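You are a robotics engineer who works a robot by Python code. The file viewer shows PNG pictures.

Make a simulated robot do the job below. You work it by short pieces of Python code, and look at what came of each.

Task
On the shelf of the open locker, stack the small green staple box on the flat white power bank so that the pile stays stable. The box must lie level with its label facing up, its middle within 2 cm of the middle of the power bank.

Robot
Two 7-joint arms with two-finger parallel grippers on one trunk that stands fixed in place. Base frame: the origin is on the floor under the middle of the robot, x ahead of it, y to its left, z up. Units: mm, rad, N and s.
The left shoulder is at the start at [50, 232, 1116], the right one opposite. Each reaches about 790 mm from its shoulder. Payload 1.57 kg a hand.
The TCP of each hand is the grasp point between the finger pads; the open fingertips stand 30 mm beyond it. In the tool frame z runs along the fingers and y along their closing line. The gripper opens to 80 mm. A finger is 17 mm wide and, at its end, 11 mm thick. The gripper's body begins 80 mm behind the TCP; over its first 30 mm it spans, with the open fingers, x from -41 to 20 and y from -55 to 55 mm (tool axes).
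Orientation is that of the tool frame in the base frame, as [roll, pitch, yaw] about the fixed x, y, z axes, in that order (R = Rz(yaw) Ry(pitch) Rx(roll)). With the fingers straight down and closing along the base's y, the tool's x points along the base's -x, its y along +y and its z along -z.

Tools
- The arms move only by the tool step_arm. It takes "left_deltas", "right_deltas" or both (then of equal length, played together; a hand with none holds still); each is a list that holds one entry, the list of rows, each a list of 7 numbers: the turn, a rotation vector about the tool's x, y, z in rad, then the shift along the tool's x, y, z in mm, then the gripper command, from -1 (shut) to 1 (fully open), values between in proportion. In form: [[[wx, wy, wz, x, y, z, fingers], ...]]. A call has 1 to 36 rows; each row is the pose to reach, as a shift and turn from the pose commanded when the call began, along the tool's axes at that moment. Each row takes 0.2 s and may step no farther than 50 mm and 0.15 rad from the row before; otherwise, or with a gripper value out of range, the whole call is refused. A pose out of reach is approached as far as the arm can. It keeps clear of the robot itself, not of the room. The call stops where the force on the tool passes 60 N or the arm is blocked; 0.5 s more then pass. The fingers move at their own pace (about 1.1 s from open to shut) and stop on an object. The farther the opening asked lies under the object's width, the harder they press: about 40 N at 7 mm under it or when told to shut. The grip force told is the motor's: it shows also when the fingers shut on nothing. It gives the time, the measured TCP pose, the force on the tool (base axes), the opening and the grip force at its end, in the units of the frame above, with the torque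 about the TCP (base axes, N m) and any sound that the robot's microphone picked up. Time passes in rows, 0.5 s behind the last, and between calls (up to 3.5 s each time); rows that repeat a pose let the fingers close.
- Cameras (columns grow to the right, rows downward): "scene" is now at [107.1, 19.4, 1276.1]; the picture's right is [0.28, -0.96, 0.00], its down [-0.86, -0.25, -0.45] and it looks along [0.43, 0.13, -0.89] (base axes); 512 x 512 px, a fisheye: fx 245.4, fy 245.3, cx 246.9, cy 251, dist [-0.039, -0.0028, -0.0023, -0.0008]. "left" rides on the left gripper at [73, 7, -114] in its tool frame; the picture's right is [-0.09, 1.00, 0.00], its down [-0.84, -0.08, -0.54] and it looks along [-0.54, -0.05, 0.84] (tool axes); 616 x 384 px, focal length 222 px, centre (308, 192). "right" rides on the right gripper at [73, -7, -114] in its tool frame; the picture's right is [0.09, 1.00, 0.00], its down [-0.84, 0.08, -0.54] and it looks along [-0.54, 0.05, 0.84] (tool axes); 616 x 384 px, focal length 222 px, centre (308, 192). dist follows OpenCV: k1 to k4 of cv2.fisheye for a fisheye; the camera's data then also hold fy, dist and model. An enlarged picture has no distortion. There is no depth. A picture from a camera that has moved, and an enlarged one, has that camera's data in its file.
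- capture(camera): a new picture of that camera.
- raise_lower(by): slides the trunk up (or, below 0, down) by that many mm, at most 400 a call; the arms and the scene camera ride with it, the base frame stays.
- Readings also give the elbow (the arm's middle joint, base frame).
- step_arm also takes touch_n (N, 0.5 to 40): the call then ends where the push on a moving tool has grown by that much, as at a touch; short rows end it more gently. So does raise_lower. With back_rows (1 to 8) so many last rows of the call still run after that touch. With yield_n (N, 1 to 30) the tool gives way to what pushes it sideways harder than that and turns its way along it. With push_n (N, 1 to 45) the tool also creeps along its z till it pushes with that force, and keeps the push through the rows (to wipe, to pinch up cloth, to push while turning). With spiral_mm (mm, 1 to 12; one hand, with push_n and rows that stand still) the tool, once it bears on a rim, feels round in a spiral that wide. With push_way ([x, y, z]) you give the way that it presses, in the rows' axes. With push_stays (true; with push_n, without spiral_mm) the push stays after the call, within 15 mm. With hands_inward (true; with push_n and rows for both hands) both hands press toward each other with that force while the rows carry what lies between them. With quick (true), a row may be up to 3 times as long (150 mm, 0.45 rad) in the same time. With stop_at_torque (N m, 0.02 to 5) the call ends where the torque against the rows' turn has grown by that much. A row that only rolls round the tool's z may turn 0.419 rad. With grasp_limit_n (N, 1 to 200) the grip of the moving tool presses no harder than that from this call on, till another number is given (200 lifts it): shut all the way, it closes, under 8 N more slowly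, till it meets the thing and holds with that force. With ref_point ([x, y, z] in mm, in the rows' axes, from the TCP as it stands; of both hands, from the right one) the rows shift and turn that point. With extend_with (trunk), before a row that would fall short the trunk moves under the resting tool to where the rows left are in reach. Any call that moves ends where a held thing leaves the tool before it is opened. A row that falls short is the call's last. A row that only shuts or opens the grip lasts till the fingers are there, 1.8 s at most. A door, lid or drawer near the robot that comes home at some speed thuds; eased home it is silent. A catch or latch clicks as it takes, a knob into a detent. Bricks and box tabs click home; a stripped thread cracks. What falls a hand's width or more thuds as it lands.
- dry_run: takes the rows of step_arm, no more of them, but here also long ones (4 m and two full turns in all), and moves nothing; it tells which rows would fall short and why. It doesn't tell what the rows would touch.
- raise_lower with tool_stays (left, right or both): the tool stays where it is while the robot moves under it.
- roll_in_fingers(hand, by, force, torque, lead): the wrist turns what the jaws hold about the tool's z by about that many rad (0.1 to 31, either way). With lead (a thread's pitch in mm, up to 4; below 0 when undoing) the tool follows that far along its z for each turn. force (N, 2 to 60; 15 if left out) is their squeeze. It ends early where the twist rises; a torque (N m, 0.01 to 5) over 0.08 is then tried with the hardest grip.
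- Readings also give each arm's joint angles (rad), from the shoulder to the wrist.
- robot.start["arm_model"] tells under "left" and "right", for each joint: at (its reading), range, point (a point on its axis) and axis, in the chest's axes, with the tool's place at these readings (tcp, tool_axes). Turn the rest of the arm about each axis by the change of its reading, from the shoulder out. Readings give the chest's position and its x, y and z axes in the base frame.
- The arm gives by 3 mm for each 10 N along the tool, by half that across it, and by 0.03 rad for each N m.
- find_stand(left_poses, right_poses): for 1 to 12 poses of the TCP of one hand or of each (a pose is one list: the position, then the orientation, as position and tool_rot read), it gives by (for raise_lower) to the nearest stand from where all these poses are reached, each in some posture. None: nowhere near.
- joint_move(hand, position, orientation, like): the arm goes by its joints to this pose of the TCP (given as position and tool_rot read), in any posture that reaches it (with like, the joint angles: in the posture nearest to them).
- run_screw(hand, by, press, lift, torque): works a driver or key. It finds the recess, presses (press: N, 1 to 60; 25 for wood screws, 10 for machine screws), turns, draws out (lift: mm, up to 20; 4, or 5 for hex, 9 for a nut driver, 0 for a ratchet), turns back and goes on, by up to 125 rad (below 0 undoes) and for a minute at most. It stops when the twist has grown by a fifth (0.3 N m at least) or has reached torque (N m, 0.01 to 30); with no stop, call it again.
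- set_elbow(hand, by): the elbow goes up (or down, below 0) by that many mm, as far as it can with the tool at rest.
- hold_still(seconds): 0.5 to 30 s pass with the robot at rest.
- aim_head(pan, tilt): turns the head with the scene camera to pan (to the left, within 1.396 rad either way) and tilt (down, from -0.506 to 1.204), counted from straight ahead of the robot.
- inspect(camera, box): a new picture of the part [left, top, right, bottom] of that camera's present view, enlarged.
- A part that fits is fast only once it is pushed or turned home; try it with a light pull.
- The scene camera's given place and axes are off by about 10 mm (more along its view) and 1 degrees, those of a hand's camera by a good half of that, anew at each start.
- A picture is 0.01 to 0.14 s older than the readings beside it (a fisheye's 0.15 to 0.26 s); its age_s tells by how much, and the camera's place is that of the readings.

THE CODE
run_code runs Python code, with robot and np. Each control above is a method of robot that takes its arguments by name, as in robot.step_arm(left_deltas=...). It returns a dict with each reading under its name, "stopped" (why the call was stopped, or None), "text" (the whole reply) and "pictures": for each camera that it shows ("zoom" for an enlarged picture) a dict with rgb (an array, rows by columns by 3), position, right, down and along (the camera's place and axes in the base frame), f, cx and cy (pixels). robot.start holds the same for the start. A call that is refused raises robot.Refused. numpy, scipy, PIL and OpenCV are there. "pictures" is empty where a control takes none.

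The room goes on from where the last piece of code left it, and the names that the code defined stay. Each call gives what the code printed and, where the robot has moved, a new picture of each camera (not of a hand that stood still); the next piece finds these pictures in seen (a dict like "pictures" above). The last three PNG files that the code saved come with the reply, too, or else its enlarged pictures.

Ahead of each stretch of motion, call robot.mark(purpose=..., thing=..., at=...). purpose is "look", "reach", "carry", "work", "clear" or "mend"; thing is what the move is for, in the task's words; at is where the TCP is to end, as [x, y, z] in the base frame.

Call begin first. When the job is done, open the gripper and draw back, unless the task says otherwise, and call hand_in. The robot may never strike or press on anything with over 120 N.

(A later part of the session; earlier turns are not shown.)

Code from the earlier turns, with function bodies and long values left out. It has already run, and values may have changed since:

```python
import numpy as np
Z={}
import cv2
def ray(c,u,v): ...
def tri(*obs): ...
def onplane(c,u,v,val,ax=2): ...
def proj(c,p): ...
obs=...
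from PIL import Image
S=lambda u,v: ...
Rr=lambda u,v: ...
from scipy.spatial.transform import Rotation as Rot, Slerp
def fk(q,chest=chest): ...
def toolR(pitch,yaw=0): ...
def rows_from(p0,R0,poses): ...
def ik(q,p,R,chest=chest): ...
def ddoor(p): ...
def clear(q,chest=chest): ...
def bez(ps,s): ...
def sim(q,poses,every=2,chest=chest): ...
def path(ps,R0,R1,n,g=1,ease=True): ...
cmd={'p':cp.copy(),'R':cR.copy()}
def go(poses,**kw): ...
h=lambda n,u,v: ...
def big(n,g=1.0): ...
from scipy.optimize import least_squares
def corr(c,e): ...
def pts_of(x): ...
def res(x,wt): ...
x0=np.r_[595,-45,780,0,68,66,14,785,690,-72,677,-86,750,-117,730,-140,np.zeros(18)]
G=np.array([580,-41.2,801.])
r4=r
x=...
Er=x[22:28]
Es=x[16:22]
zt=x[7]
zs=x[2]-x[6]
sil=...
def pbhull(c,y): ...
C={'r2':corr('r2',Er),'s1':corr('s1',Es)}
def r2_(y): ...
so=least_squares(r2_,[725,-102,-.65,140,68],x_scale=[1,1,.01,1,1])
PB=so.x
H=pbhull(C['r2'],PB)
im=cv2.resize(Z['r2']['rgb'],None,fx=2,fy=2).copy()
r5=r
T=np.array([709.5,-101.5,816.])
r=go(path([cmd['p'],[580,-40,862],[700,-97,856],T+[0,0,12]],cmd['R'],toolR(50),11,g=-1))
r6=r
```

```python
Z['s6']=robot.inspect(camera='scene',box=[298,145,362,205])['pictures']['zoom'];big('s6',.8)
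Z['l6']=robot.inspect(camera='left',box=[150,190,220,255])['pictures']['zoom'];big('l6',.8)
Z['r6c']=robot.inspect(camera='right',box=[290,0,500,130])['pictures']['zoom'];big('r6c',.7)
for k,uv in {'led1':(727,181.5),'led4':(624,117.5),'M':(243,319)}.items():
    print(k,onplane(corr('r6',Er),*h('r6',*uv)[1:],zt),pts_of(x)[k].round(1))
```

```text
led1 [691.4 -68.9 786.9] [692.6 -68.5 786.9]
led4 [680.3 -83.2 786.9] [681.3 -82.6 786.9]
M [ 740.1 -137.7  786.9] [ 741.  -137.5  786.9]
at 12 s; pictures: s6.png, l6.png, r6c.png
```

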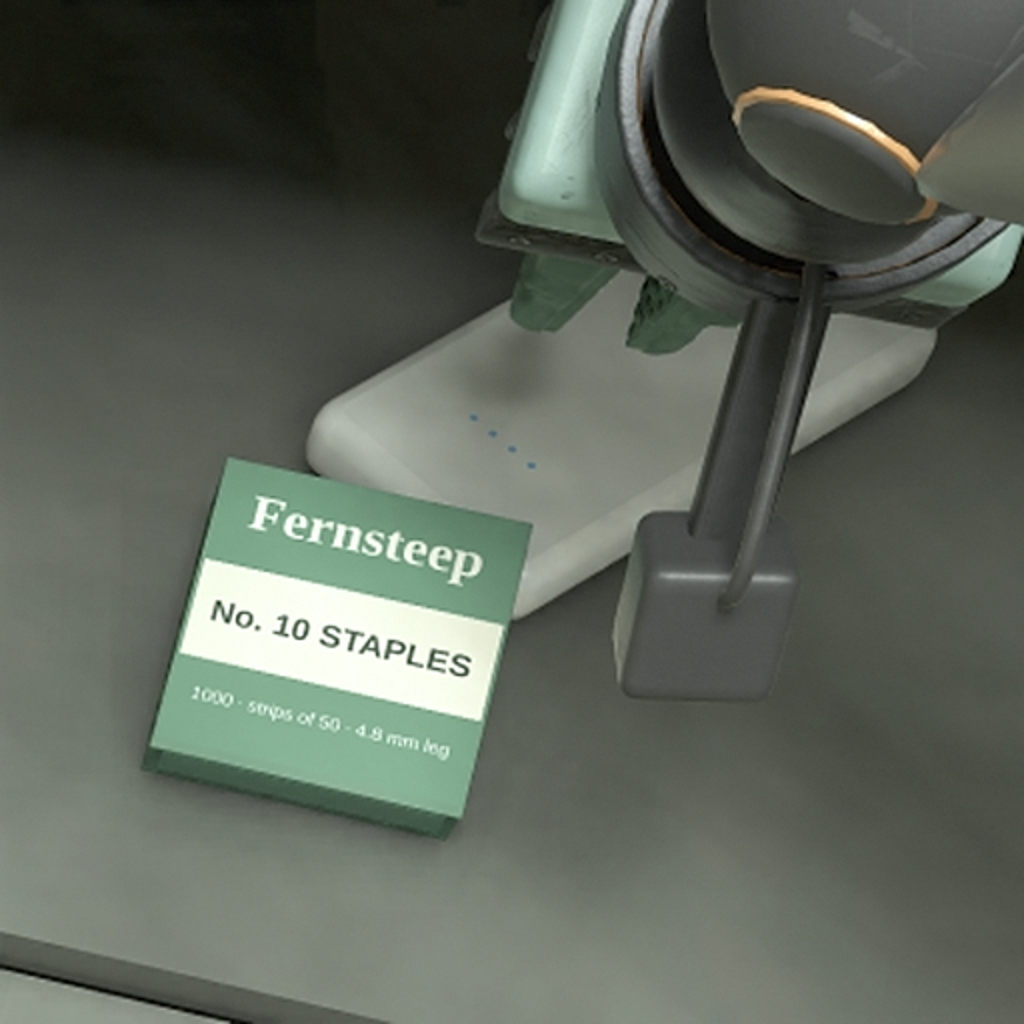

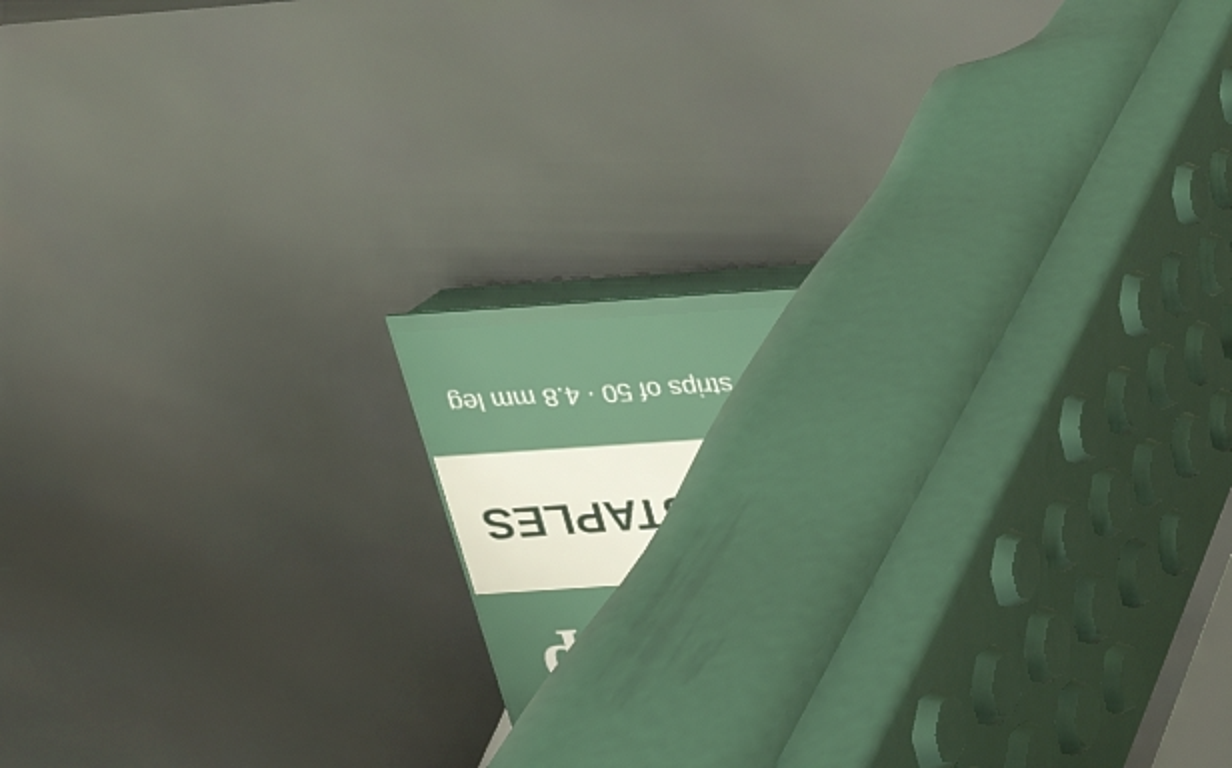

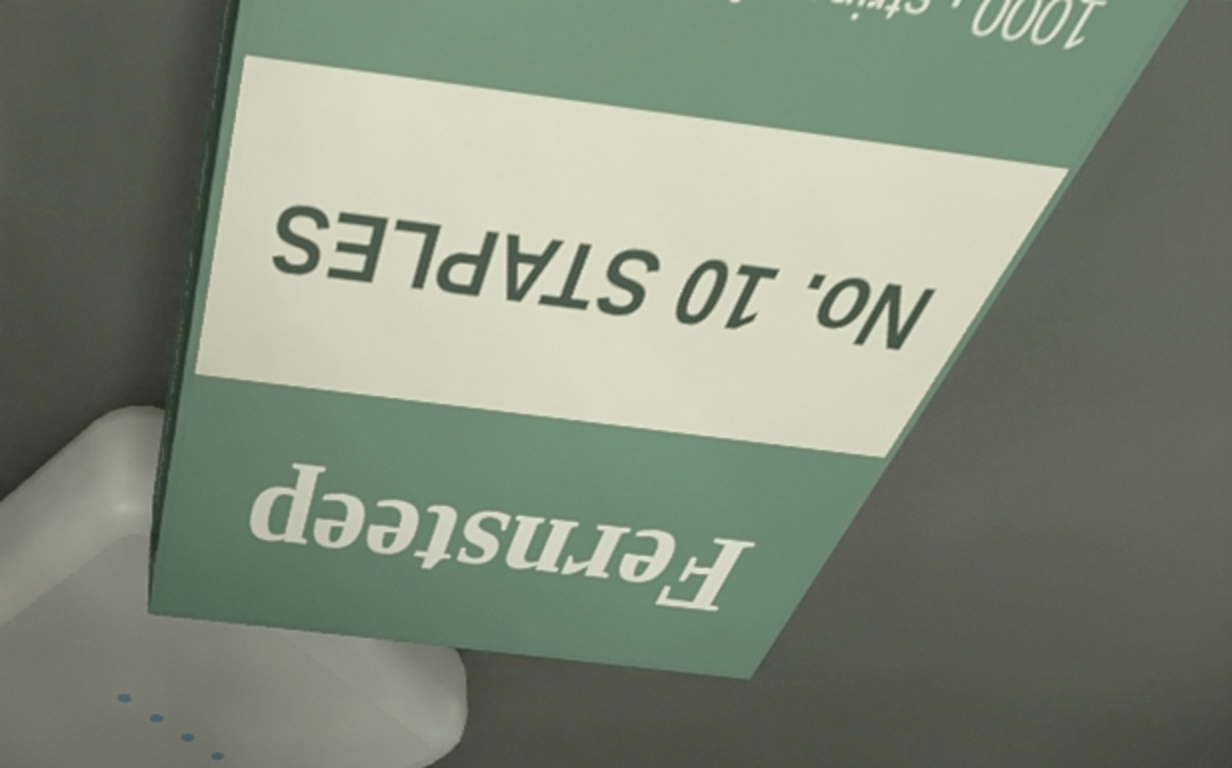

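```python
El=x[28:34];EE={'s':Es,'r':Er,'l':El};L,W,Hh=x[4:7]
loc={'BL':(L/2,W/2,0),'BR':(L/2,-W/2,0),'FR':(-L/2,-W/2,0),'FL':(-L/2,W/2,0),'FRb':(-L/2,-W/2,-Hh),'FLb':(-L/2,W/2,-Hh)}
def fitbox(o,y0):
    def f(y):
        R=Rot.from_euler('xyz',y[3:]).as_matrix();out=[]
        for n,d in o.items():
            c=corr(n,EE[n[0]])
            for k,uv in d.items(): out+=list((proj(c,y[:3]+R@np.array(loc[k]))-h(n,*uv)[1:])/c['f']/.0012)
        return out
    s=least_squares(f,y0,x_scale='jac');print('top centre',s.x[:3].round(1),'rpy deg',np.degrees(s.x[3:]).round(1),'cost',round(s.cost,1));return s.x
o6={'s6':{'BL':(229,458),'BR':(533,523),'FR':(461,817),'FL':(149,744),'FRb':(447,840),'FLb':(141,769)},
    'l6':{'FR':(386,317),'FRb':(441,290)},'r6c':{'BR':(148,613),'BL':(751,679)}}
b6=fitbox(o6,[615,-54,790,0,-.2,0])
fitbox({'s6':o6['s6']},b6)
b5=fitbox({'r5':{'BL':(817,570),'BR':(330,532),'FR':(246,254),'FL':(989,319)}},[590,-40,783,0,0,0])
c=corr('r4',Er);tR4=Rot.from_euler('xyz',r4['right_tool_rot']).as_matrix();tp4=np.array(r4['right_position'])
for gap in (80.1,81.5,83):
  for a,b in (((235,343),(950,407)),((243,470),(923,528))):
    o,d1=ray(c,*h('r4',*a)[1:]);_,d2=ray(c,*h('r4',*b)[1:])
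    t=np.linalg.lstsq(np.c_[-d1,d2],tR4[:,1]*gap,rcond=None)[0];m=o+(d1*t[0]+d2*t[1])/2
    print(gap,m.round(1),(tR4.T@(m-tp4)).round(1))
```

```text
top centre [615.1 -49.2 790.9] rpy deg [  0.9 -12.4  -0.2] cost 14.2
top centre [617.8 -49.1 788.9] rpy deg [ -0.4 -13.6  -1.1] cost 0.4
top centre [588.7 -39.4 783.9] rpy deg [ 0.  -0.2  0.1] cost 0.1
80.1 [585.6 -40.7 776.7] [11.9  1.8 21.4]
80.1 [597.6 -40.4 786.9] [-3.8  2.1 21.4]
81.5 [588.1 -40.5 775.4] [10.7  2.  24. ]
81.5 [600.3 -40.3 785.8] [-5.3  2.2 24. ]
83 [590.9 -40.4 774.1] [ 9.5  2.1 26.8]
83 [603.3 -40.1 784.7] [-6.8  2.4 26.7]
at 12 s; pictures: none, as the robot has not moved
```

```python
Rb=Rot.from_euler('xyz',[0,-12.5,-0.3],degrees=True).as_matrix();Rg=toolR(38,-0.3)
tipT=np.array([10.7,1.2,24.])
G2=np.array([615.5,-49.2,790.6])+Rb@np.array([-2,0,-Hh-1])-Rg@tipT;print(G2)
pre=G2+[-12,0,26]
leg=path([cmd['p'],[600,-52,860],pre],cmd['R'],Rg,9,g=1)
sim(np.array(r6['right_joint angles']),leg,3)
robot.mark(purpose='mend',thing='small green staple box',at=G2.round(1).tolist())
r=go(leg);r7=r
Z['r7']=robot.inspect(camera='right',box=[215,85,405,195])['pictures']['zoom'];big('r7',.7)
```

```text
[603.9414632  -50.33949554 801.08366065]
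[635. -68. 851.] el [ 342. -269. 1141.] wr [ 491.  -68. 1003.] (78, 78) [ 1.69  0.19 -2.18  1.32 -2.19  0.83 -1.56]
[602. -54. 843.] el [ 342. -270. 1137.] wr [445. -53. 982.] (77, 77) [ 1.68  0.19 -2.2   1.49 -2.43  0.94 -1.29]
[592. -50. 827.] el [ 343. -266. 1123.] wr [426. -49. 956.] (80, 80) [ 1.63  0.17 -2.22  1.52 -2.58  1.01 -1.17]
stopped None
clock: 14.2
right_position: [593.5, -50.6, 826.6]
right_tool_rot: [3.134, 0.903, 3.134]
right_contact_force: [-0.1, 0.0, -0.7]
right_wrist_torque: [0.0, -0.02, 0.02]
right_gripper_width: 80.1
right_gripper_force: 0.1
right_joint angles: [1.623, 0.178, -2.203, 1.511, -2.573, 1.002, -1.189]
right_elbow: [343.4, -268.0, 1121.2]
right joints allow a turn about the tool's z of: [4.712, -2.094]
trunk travel left (down, up): [-285.0, 158.0]
chest position: [-0.2, -0.3, 1116.1]
chest axes: [[1.0, 0.0, 0.0], [0.0, 1.0, 0.0], [0.0, 0.0, 1.0]]
head pan, tilt: [0.283, 1.101]
door clearance (78, 78)
at 14 s; pictures: scene, right, r7.png
```

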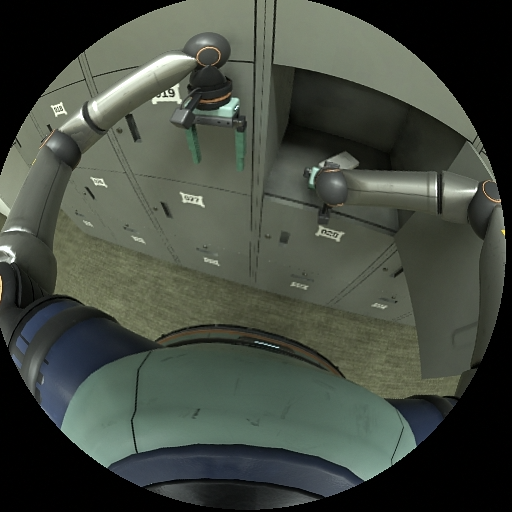

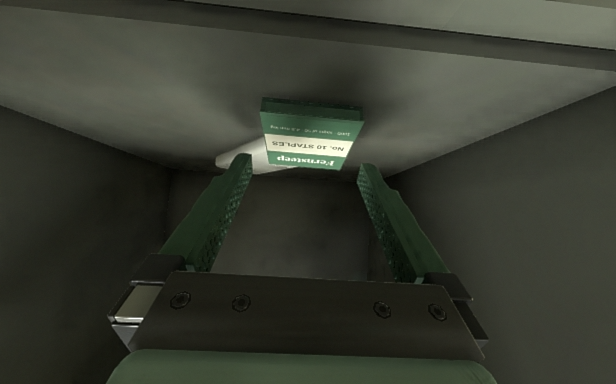

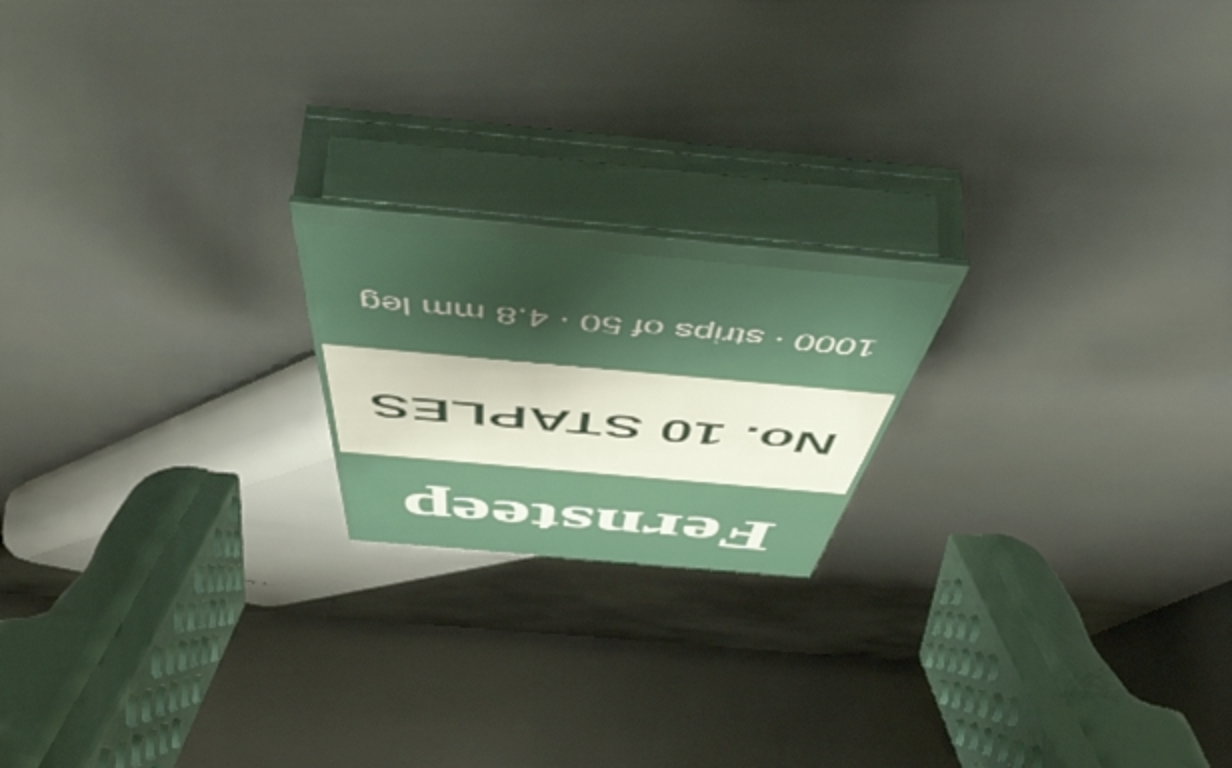

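```python
b7=fitbox({'r7':{'BL':(811,577),'BR':(350,539),'FR':(290,200),'FL':(969,266),'FRb':(307,104),'FLb':(962,170)}},b6)
def tip_in_box(b,rr):
    tR=Rot.from_euler('xyz',rr['right_tool_rot']).as_matrix();tp=np.array(rr['right_position']);R=Rot.from_euler('xyz',b[3:]).as_matrix()
    return (R.T@(tp+tR@tipT-b[:3])).round(1)
print('first grip',tip_in_box(b5,r5),'now',tip_in_box(b7,r7))
print(b7[:3]+Rot.from_euler('xyz',b7[3:]).as_matrix()@np.array([-2,0,-Hh-1])-Rg@tipT)
```

```text
top centre [614.7 -50.2 790.2] rpy deg [  0.3 -13.9  -0.6] cost 1.8
first grip [-1.7  0.3 -8.7] now [-5.6  0.9 15. ]
[603.47052293 -51.2695711  800.66483397]
at 14 s; pictures: none, as the robot has not moved
```

```python
G2=np.array([603.5,-51.2,800.3]);Rg=toolR(38,-0.5)
r=go(path([cmd['p'],G2],cmd['R'],Rg,6,g=1,ease=False),touch_n=3)
if not r['stopped']:
    r=go([(G2,Rg,-1)],grasp_limit_n=30)
r8=r
Z['r8']=robot.inspect(camera='right',box=[215,105,405,215])['pictures']['zoom'];big('r8',.7)
```

```text
stopped None
clock: 15.7
right_position: [604.1, -51.0, 799.2]
right_tool_rot: [3.138, 0.901, 3.139]
right_contact_force: [0.6, 0.2, 0.4]
right_wrist_torque: [0.0, 0.01, -0.03]
right_gripper_width: 80.1
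right_gripper_force: 0.0
right_joint angles: [1.553, 0.15, -2.218, 1.403, -2.608, 0.948, -1.187]
right_elbow: [343.3, -259.3, 1098.1]
right joints allow a turn about the tool's z of: [4.538, -2.094]
trunk travel left (down, up): [-285.0, 158.0]
chest position: [-0.1, -0.3, 1116.1]
chest axes: [[1.0, 0.0, -0.0001], [0.0, 1.0, 0.0], [0.0001, 0.0, 1.0]]
head pan, tilt: [0.283, 1.101]
door clearance (85, 85)
stopped None
clock: 16.7
right_position: [604.4, -51.2, 799.5]
right_tool_rot: [3.133, 0.907, 3.128]
right_contact_force: [0.5, 0.8, -0.1]
right_mean force: [-0.03, 0.23, 0.15]
right_wrist_torque: [0.03, 0.0, 0.01]
right_gripper_width: 64.8
right_gripper_force: 27.4
right_joint angles: [1.55, 0.148, -2.217, 1.403, -2.616, 0.955, -1.176]
right_elbow: [344.1, -260.3, 1100.1]
right joints allow a turn about the tool's z of: [4.538, -2.094]
trunk travel left (down, up): [-285.0, 158.0]
chest position: [-0.2, -0.3, 1116.1]
chest axes: [[1.0, 0.0, 0.0], [0.0, 1.0, 0.0], [0.0, 0.0, 1.0]]
head pan, tilt: [0.283, 1.101]
door clearance (86, 86)
at 17 s; pictures: scene, right, r8.png
```

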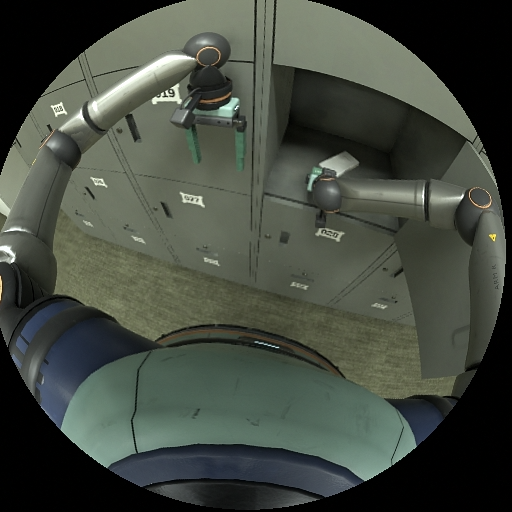

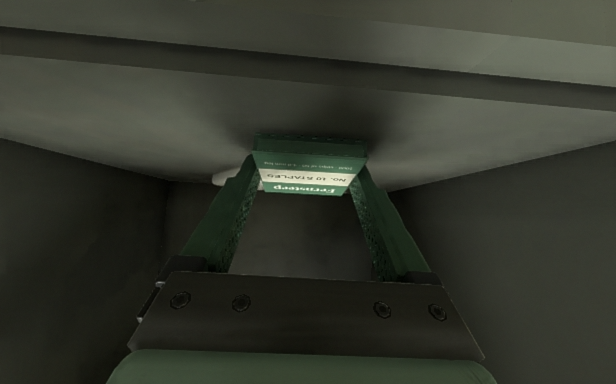

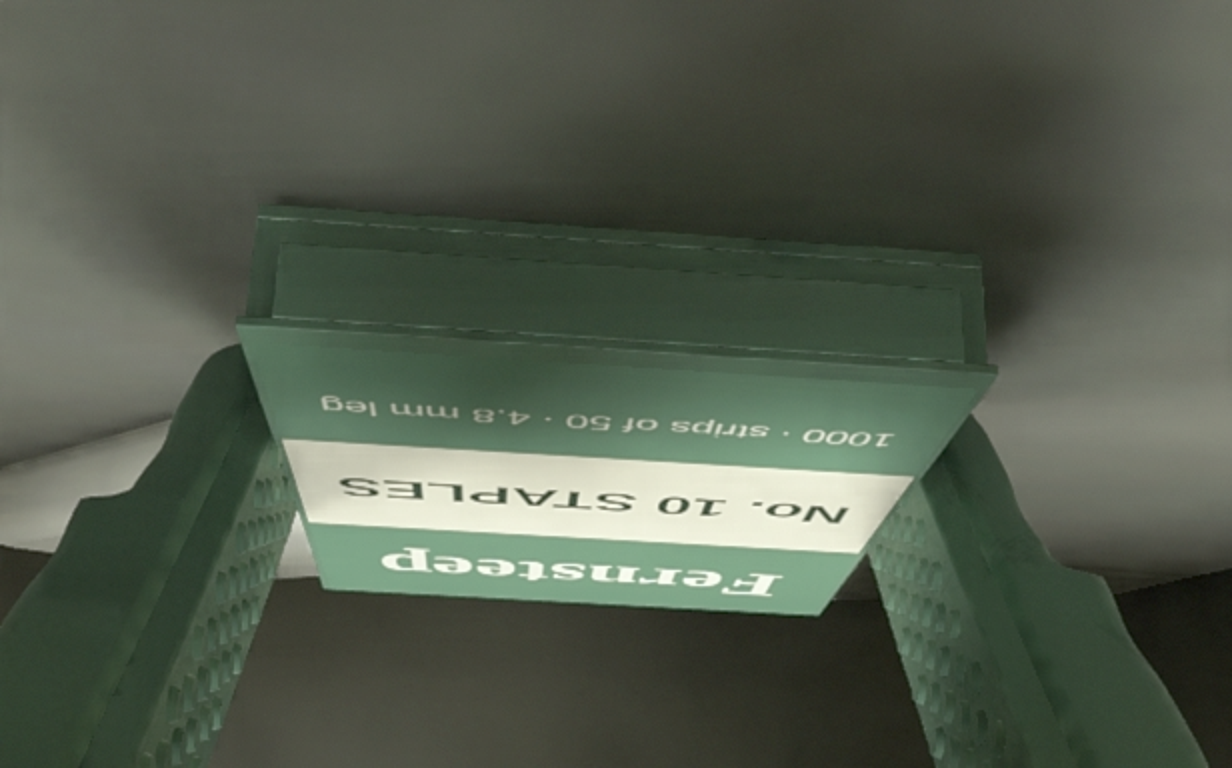

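```python
b8=fitbox({'r8':{'BL':(819,616),'BR':(322,588),'FR':(236,323),'FL':(998,371)}},b7)
print('tip in box',tip_in_box(b8,r8))
def inhand(b,rr):
    tR=Rot.from_euler('xyz',rr['right_tool_rot']).as_matrix();tp=np.array(rr['right_position'])
    return tR.T@(b[:3]-tp),tR.T@Rot.from_euler('xyz',b[3:]).as_matrix()
pb_t,Rb_t=inhand(b8,r8)
Rp=Rb_t.T;print(Rot.from_matrix(Rp).as_euler('xyz'))
Tp=np.array([718.5,-102.3,zt+Hh])-Rp@pb_t;print(Tp)
mid=np.array([622,-54,zt+Hh+12])-Rp@pb_t;print(mid)
robot.mark(purpose='carry',thing='small green staple box',at=Tp.round(1).tolist())
r=go(path([cmd['p'],cmd['p']+[1,0,18],mid],cmd['R'],Rp,6,g=-1));r9=r
Z['r9']=robot.inspect(camera='right',box=[215,105,405,215])['pictures']['zoom'];big('r9',.7)
```

```text
top centre [613.5 -50.9 791.4] rpy deg [ -1.  -12.9  -0.8] cost 0.7
tip in box [ -0.2   1.3 -15.5]
[3.10967804 0.6819196  3.1274196 ]
[ 711.43562015 -102.9172807   808.31180053]
[614.93562015 -54.6172807  820.31180053]
stopped None
clock: 18.4
right_position: [617.6, -53.8, 819.9]
right_tool_rot: [3.106, 0.682, 3.129]
right_contact_force: [0.4, 0.3, -0.6]
right_wrist_torque: [-0.02, 0.05, 0.01]
right_gripper_width: 64.7
right_gripper_force: 26.9
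right_joint angles: [1.637, 0.164, -2.166, 1.297, -2.145, 0.81, -1.58]
right_elbow: [342.5, -263.5, 1125.5]
right joints allow a turn about the tool's z of: [5.236, -1.571]
trunk travel left (down, up): [-285.0, 158.0]
chest position: [-0.2, -0.3, 1116.1]
chest axes: [[1.0, 0.0, 0.0], [0.0, 1.0, 0.0], [0.0, 0.0, 1.0]]
head pan, tilt: [0.283, 1.101]
door clearance (82, 82)
at 18 s; pictures: scene, right, r9.png
```

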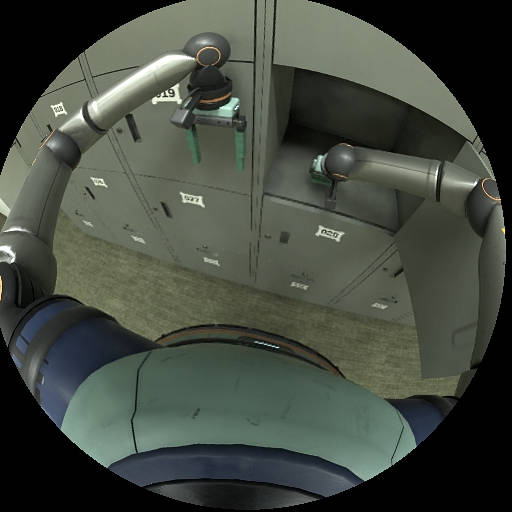

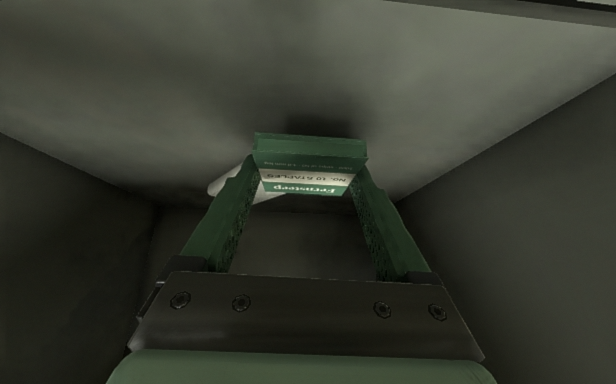

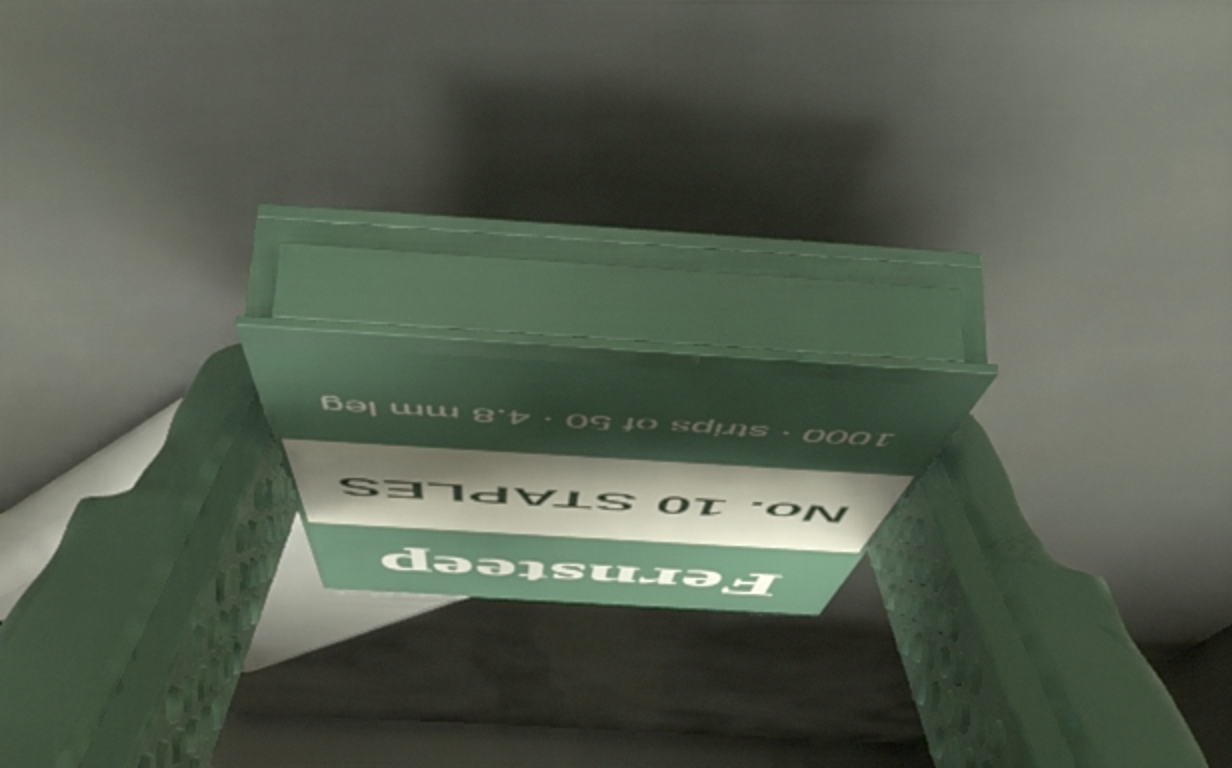

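```python
Rp=Rot.from_euler('xyz',[3.128,0.682,3.135]).as_matrix()
Tp=np.array([718.5,-102.3,zt+Hh])-Rp@pb_t;print(Tp)
off=np.array([1.5,0.4,-0.4])  # measured minus commanded
r=go(path([cmd['p'],(cmd['p']+Tp)/2+[0,0,12],Tp-off+[0,0,10]],cmd['R'],Rp,9,g=-1));r10=r
Z['r10']=robot.inspect(camera='right',box=[195,85,425,225])['pictures']['zoom'];big('r10',.7)
Z['s10']=robot.inspect(camera='scene',box=[305,135,369,195])['pictures']['zoom'];big('s10',.8)
tR=Rot.from_euler('xyz',r['right_tool_rot']).as_matrix();print('box top centre',np.array(r['right_position'])+tR@pb_t,Rot.from_matrix(tR@Rb_t).as_euler('xyz',degrees=True))
```

```text
[ 711.43416901 -102.74883447  808.31985834]
stopped None
clock: 20.5
right_position: [710.0, -102.1, 818.4]
right_tool_rot: [3.132, 0.681, 3.136]
right_contact_force: [0.7, 0.0, 1.0]
right_wrist_torque: [-0.02, 0.0, -0.01]
right_gripper_width: 64.8
right_gripper_force: 27.1
right_joint angles: [1.478, 0.059, -2.068, 0.67, -1.787, 0.668, -2.217]
right_elbow: [342.3, -231.3, 1079.9]
right joints allow a turn about the tool's z of: [5.411, -0.698]
trunk travel left (down, up): [-285.0, 158.0]
chest position: [-0.2, -0.3, 1116.2]
chest axes: [[1.0, 0.0, 0.0], [0.0, 1.0, 0.0], [0.0, 0.0, 1.0]]
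head pan, tilt: [0.283, 1.101]
door clearance (112, 112)
box top centre [ 717.05641557 -101.69252689  808.51639063] [-0.99289533  0.0597767  -0.31456552]
at 21 s; pictures: scene, right, r10.png, s10.png
```

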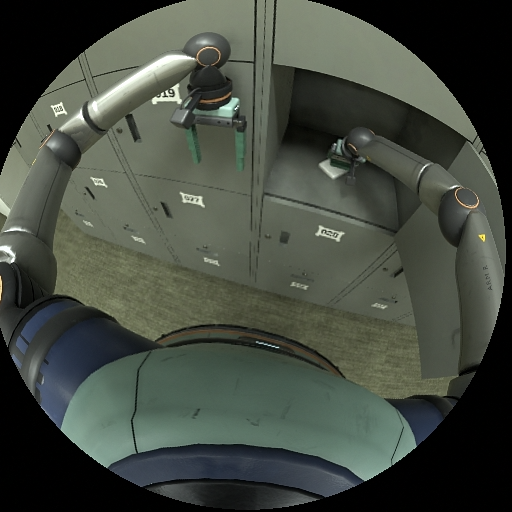

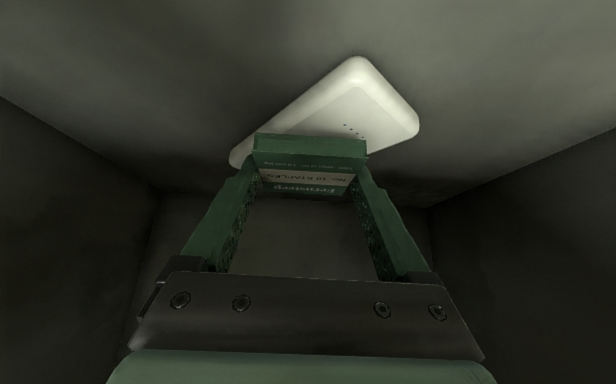

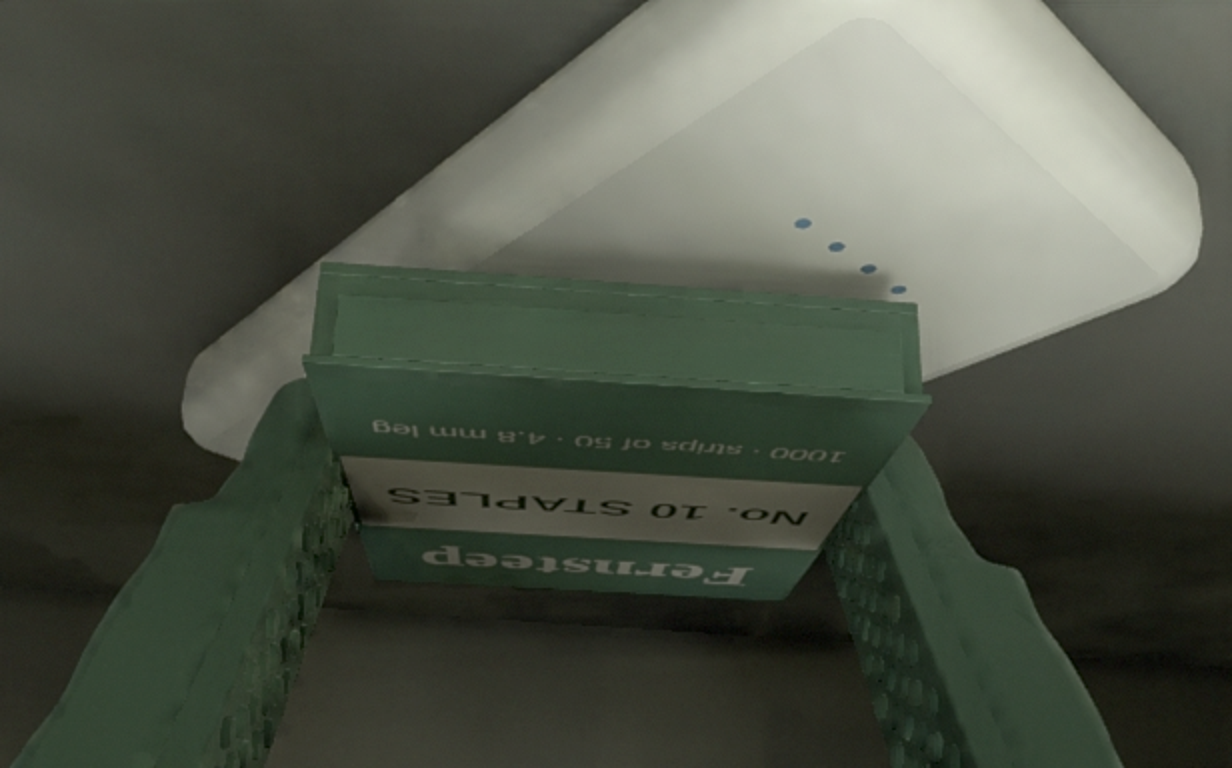

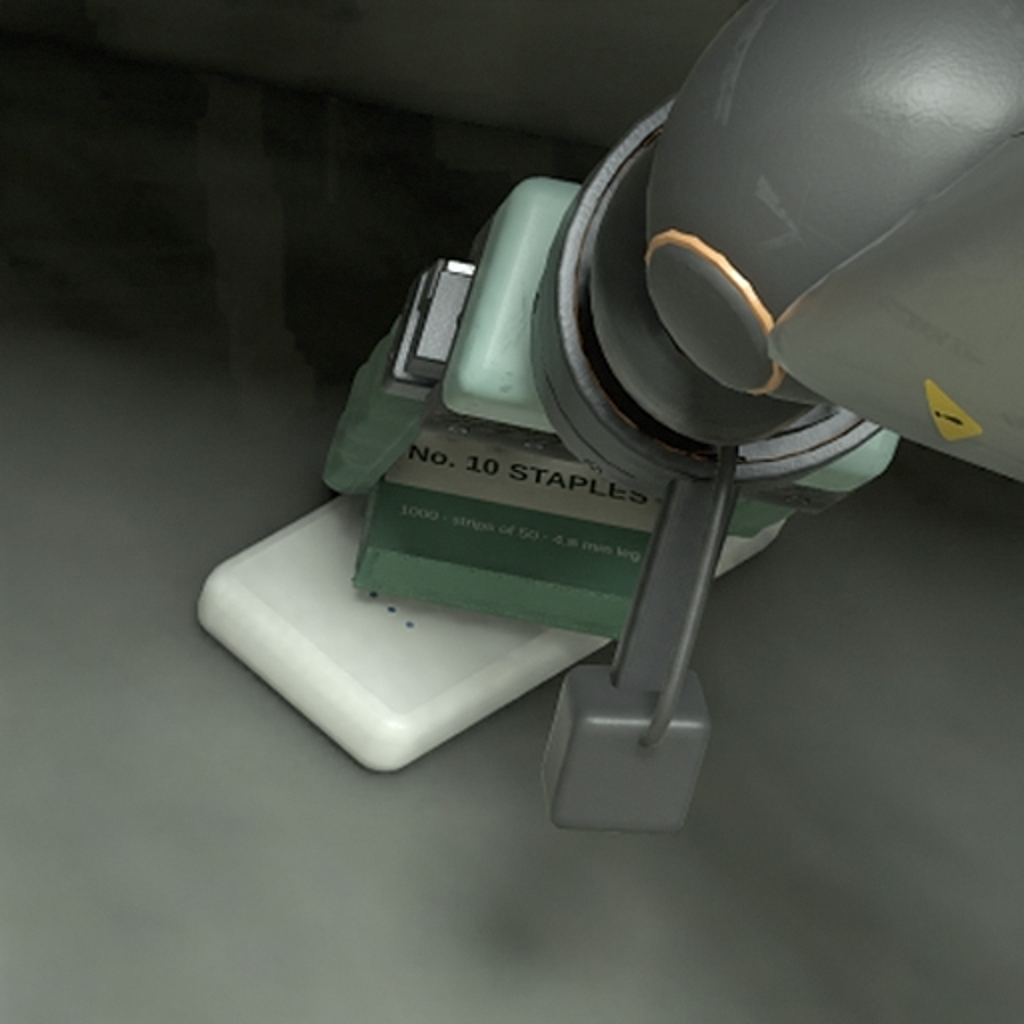

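```python
for k,uv in {'led1':(898.5,289.5),'led4':(803,223.5)}.items():
    print(k,onplane(corr('r10',Er),*h('r10',*uv)[1:],zt),pts_of(x)[k].round(1))
p0=cmd['p'].copy()
dz=[1.5,3,4,5,5.8,6.6,7.4,8.2,9,9.8,10.6,11.4]
r=go([(p0+[min(1,d/3)*1.0,-min(1,d/3)*.5,-d],Rp,-1) for d in dz],touch_n=2);r11=r
Z['r11']=robot.inspect(camera='right',box=[195,85,425,225])['pictures']['zoom'];big('r11',.7)
tR=Rot.from_euler('xyz',r['right_tool_rot']).as_matrix();print('box top centre',np.array(r['right_position'])+tR@pb_t,zt+Hh)
```

```text
led1 [691.1 -69.1 786.9] [692.6 -68.5 786.9]
led4 [680.  -83.3 786.9] [681.3 -82.6 786.9]
stopped stopped in row 3 (right hand): the force on the tool changed by as much as was asked; the commanded pose now lies on the row's line, as far along as the tool got
clock: 21.7
right_position: [711.0, -101.2, 814.8]
right_tool_rot: [3.132, 0.681, 3.136]
right_contact_force: [0.3, 0.2, 0.7]
right_wrist_torque: [-0.03, -0.03, -0.01]
right_gripper_width: 64.8
right_gripper_force: 27.2
right_joint angles: [1.47, 0.051, -2.065, 0.651, -1.784, 0.665, -2.227]
right_elbow: [340.1, -230.8, 1073.5]
right joints allow a turn about the tool's z of: [5.411, -0.698]
trunk travel left (down, up): [-285.0, 158.0]
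chest position: [-0.2, -0.3, 1116.1]
chest axes: [[1.0, 0.0, 0.0], [0.0, 1.0, 0.0], [0.0, 0.0, 1.0]]
head pan, tilt: [0.283, 1.101]
stopped in row 3 (right hand): the force on the tool changed by as much as was asked; the commanded pose now lies on the row's line, as far along as the tool got
door clearance (115, 115)
box top centre [ 718.05641557 -100.79252689  804.91639063] 798.4447710345022
at 22 s; pictures: scene, right, r11.png
```

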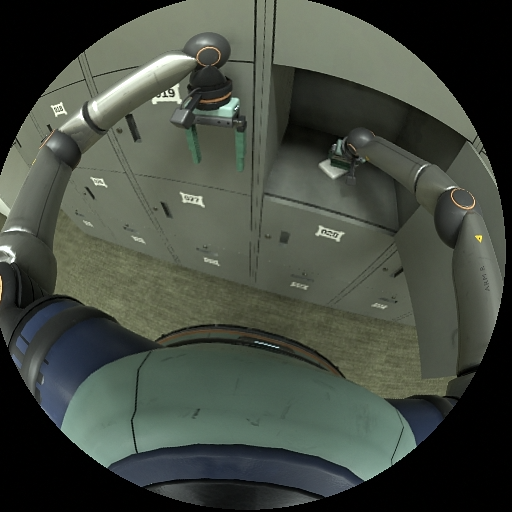

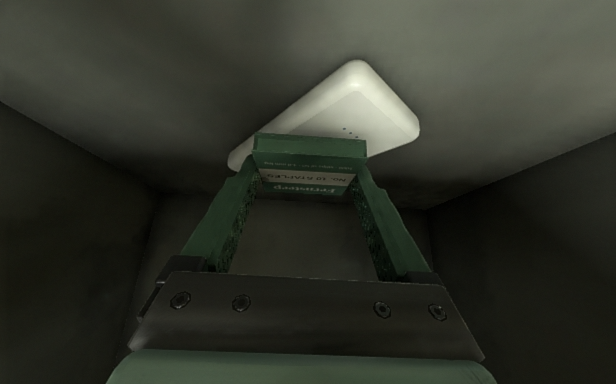

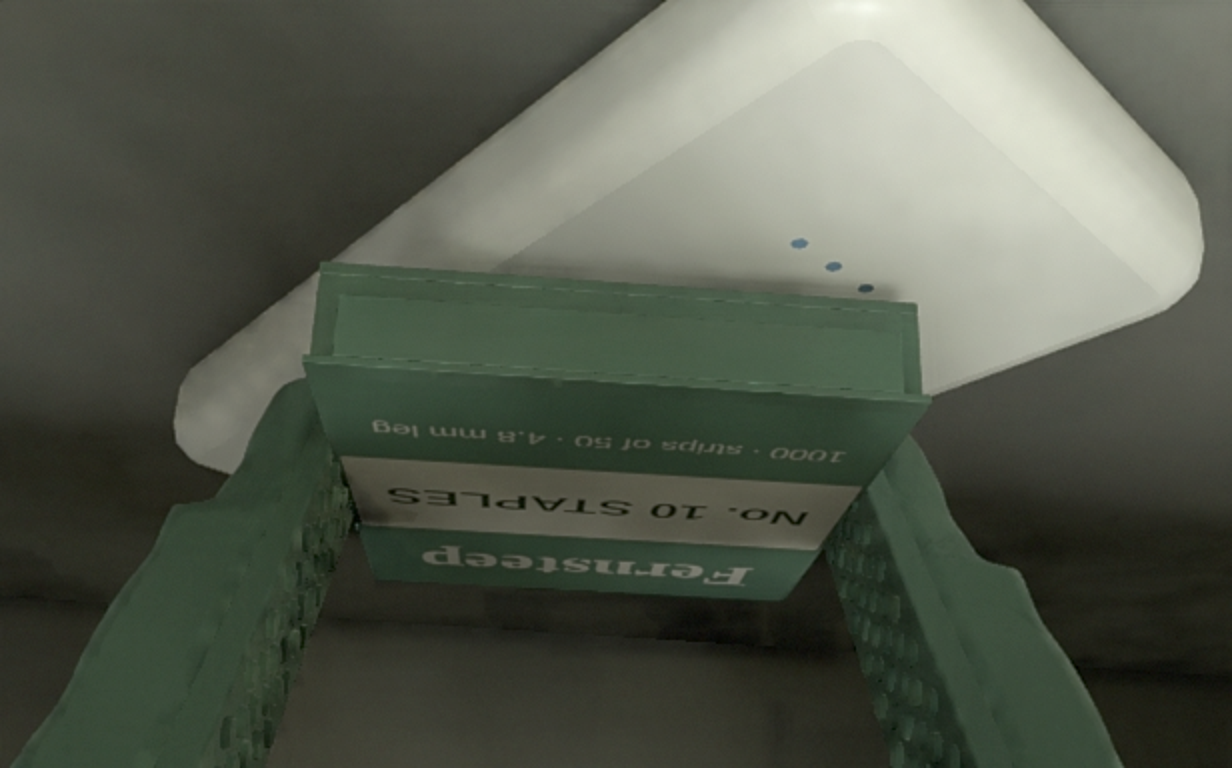

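```python
hs=robot.hold_still(seconds=1.0);print([l for l in hs['text'].split('\n') if 'force' in l])
Z['s11']=robot.inspect(camera='scene',box=[320,148,350,178])['pictures']['zoom'];big('s11',.7)
print(tri((corr('r11',Er),*h('r11',799,243.5)[1:]),(corr('r6',Er),*h('r6',624,117.5)[1:]),(corr('r4',Er),*h('r4',309,655.5)[1:]),(corr('r10',Er),*h('r10',803,223.5)[1:])))
print('led4',tri((corr('r10',Er),*h('r10',803,223.5)[1:]),(corr('s10',Es),*h('s10',410,624.5)[1:])))
print('FLb',tri((corr('r10',Er),*h('r10',917,303)[1:]),(corr('s10',Es),*h('s10',353,585)[1:])))
```

```text
['left_contact_force: [0.4, 0.7, 0.9]', 'left_mean force: [0.07, -0.08, -0.17]', 'left_gripper_force: 0.2', 'right_contact_force: [-0.3, -0.8, 0.3]', 'right_mean force: [-0.19, -0.07, 0.53]', 'right_gripper_force: 27.3']
(array([680. , -82.7, 787.1]), [0.8, 0.5, 0.3, 0.6])
led4 (array([682.7, -82.7, 785.3]), [0.4, 0.4])
FLb (array([688.1, -67.7, 789.8]), [0.6, 0.6])
at 23 s; pictures: scene, s11.png
```

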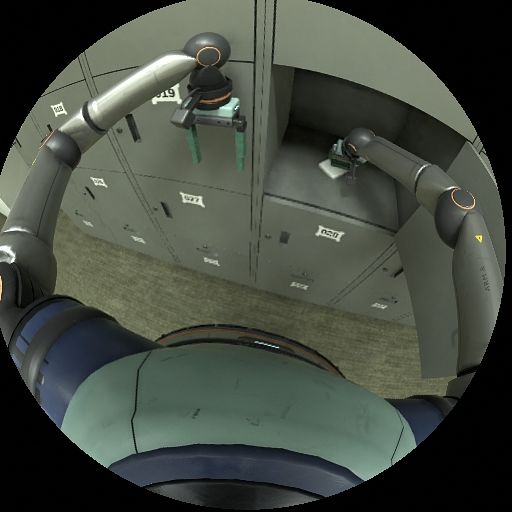

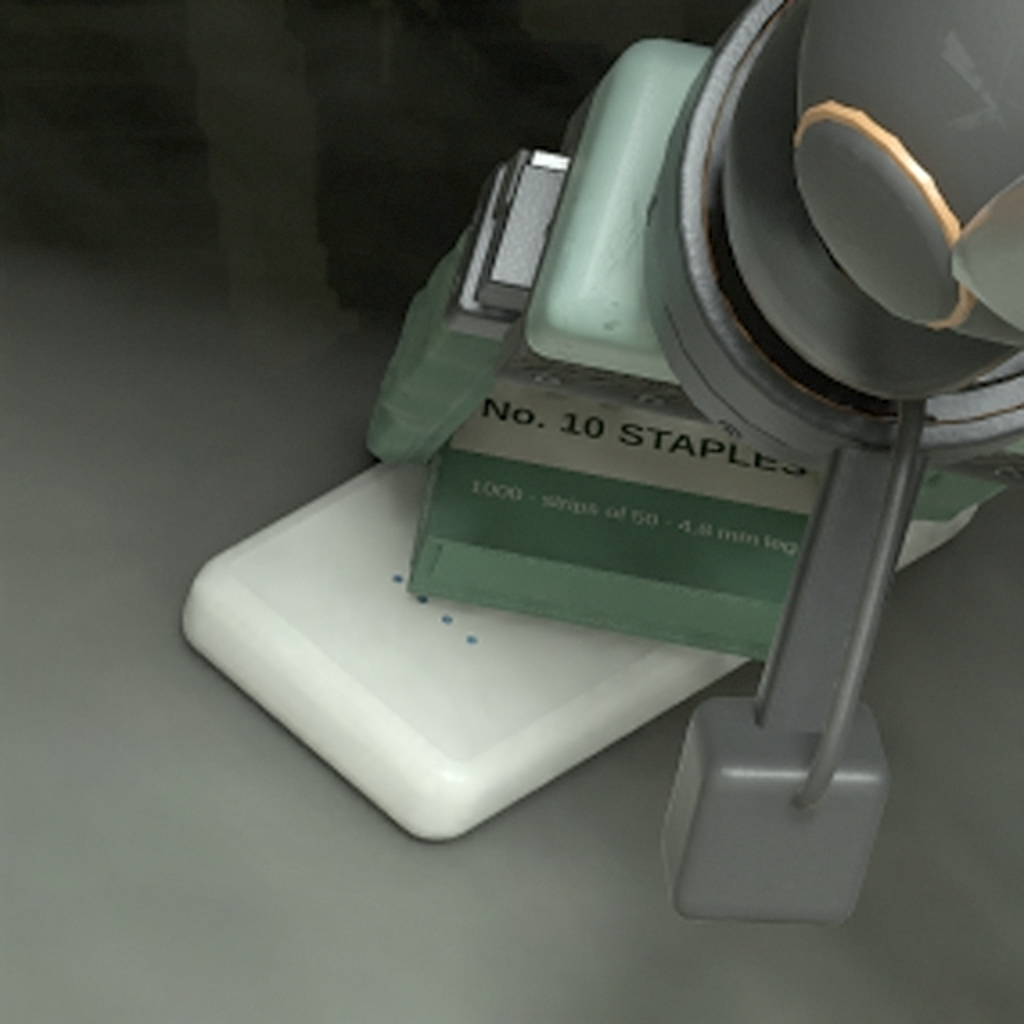

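```python
END=np.array([490,-52,975.])
robot.mark(purpose='clear',thing='small green staple box',at=END.tolist())
r=go([(cmd['p'].copy(),cmd['R'],1)]);r12=r
Z['r12']=robot.inspect(camera='right',box=[195,85,425,225])['pictures']['zoom'];big('r12',.7)
back=path([cmd['p'],cmd['p']+[-25,0,70],[560,-45,890],END],cmd['R'],toolR(58),14,g=1)
sim(np.array(r['right_joint angles']),back,1)
```

```text
stopped None
clock: 23.2
right_position: [712.5, -103.3, 814.4]
right_tool_rot: [3.132, 0.681, 3.136]
right_contact_force: [0.3, 0.1, 0.3]
right_mean force: [-0.03, 0.28, 0.31]
right_wrist_torque: [0.0, 0.0, 0.07]
right_gripper_width: 79.7
right_gripper_force: 0.0
right_joint angles: [1.47, 0.052, -2.065, 0.651, -1.782, 0.665, -2.229]
right_elbow: [341.6, -230.4, 1074.5]
right joints allow a turn about the tool's z of: [5.411, -0.698]
trunk travel left (down, up): [-285.0, 158.0]
chest position: [-0.2, -0.3, 1116.1]
chest axes: [[1.0, 0.0, 0.0], [0.0, 1.0, 0.0], [0.0, 0.0, 1.0]]
head pan, tilt: [0.283, 1.101]
door clearance (114, 114)
[ 707. -101.  823.] el [ 344. -236. 1087.] wr [ 576. -102.  987.] (108, 108) [ 1.5   0.08 -2.07  0.72 -1.8   0.69 -2.18]
[ 701. -100.  834.] el [ 345. -245. 1099.] wr [ 571. -101.  999.] (100, 100) [ 1.54  0.11 -2.08  0.81 -1.81  0.71 -2.14]
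[691. -97. 845.] el [ 345. -254. 1112.] wr [ 562.  -98. 1011.] (91, 91) [ 1.59  0.14 -2.09  0.9  -1.83  0.74 -2.08]
[677. -93. 856.] el [ 344. -263. 1126.] wr [ 550.  -94. 1023.] (83, 83) [ 1.64  0.17 -2.1   1.01 -1.85  0.77 -2.01]
[660. -88. 867.] el [ 342. -271. 1141.] wr [ 535.  -88. 1036.] (76, 76) [ 1.69  0.2  -2.11  1.13 -1.87  0.81 -1.94]
[640. -81. 878.] el [ 339. -279. 1155.] wr [ 516.  -82. 1048.] (72, 72) [ 1.74  0.22 -2.11  1.25 -1.89  0.86 -1.86]
[617. -74. 889.] el [ 336. -285. 1169.] wr [ 495.  -75. 1060.] (73, 73) [ 1.79  0.24 -2.11  1.37 -1.91  0.9  -1.79]
[594. -67. 901.] el [ 332. -290. 1182.] wr [ 474.  -68. 1073.] (77, 77) [ 1.84  0.26 -2.1   1.48 -1.91  0.95 -1.72]
[570. -61. 913.] el [ 328. -295. 1195.] wr [ 452.  -61. 1086.] (84, 84) [ 1.88  0.28 -2.09  1.58 -1.91  1.   -1.67]
[548. -56. 925.] el [ 323. -298. 1207.] wr [ 432.  -57. 1100.] (91, 91) [ 1.92  0.29 -2.07  1.67 -1.89  1.04 -1.62]
[529. -53. 939.] el [ 318. -302. 1218.] wr [ 414.  -53. 1114.] (99, 99) [ 1.97  0.3  -2.06  1.74 -1.87  1.08 -1.59]
[512. -52. 952.] el [ 313. -306. 1228.] wr [ 399.  -52. 1129.] (107, 107) [ 2.    0.32 -2.04  1.8  -1.84  1.11 -1.57]
[499. -51. 964.] el [ 308. -309. 1237.] wr [ 387.  -51. 1142.] (113, 114) [ 2.04  0.33 -2.02  1.84 -1.8   1.14 -1.56]
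[490. -52. 975.] el [ 304. -312. 1244.] wr [ 379.  -52. 1153.] (116, 120) [ 2.07  0.34 -2.    1.87 -1.78  1.16 -1.55]
at 23 s; pictures: scene, right, r12.png
```

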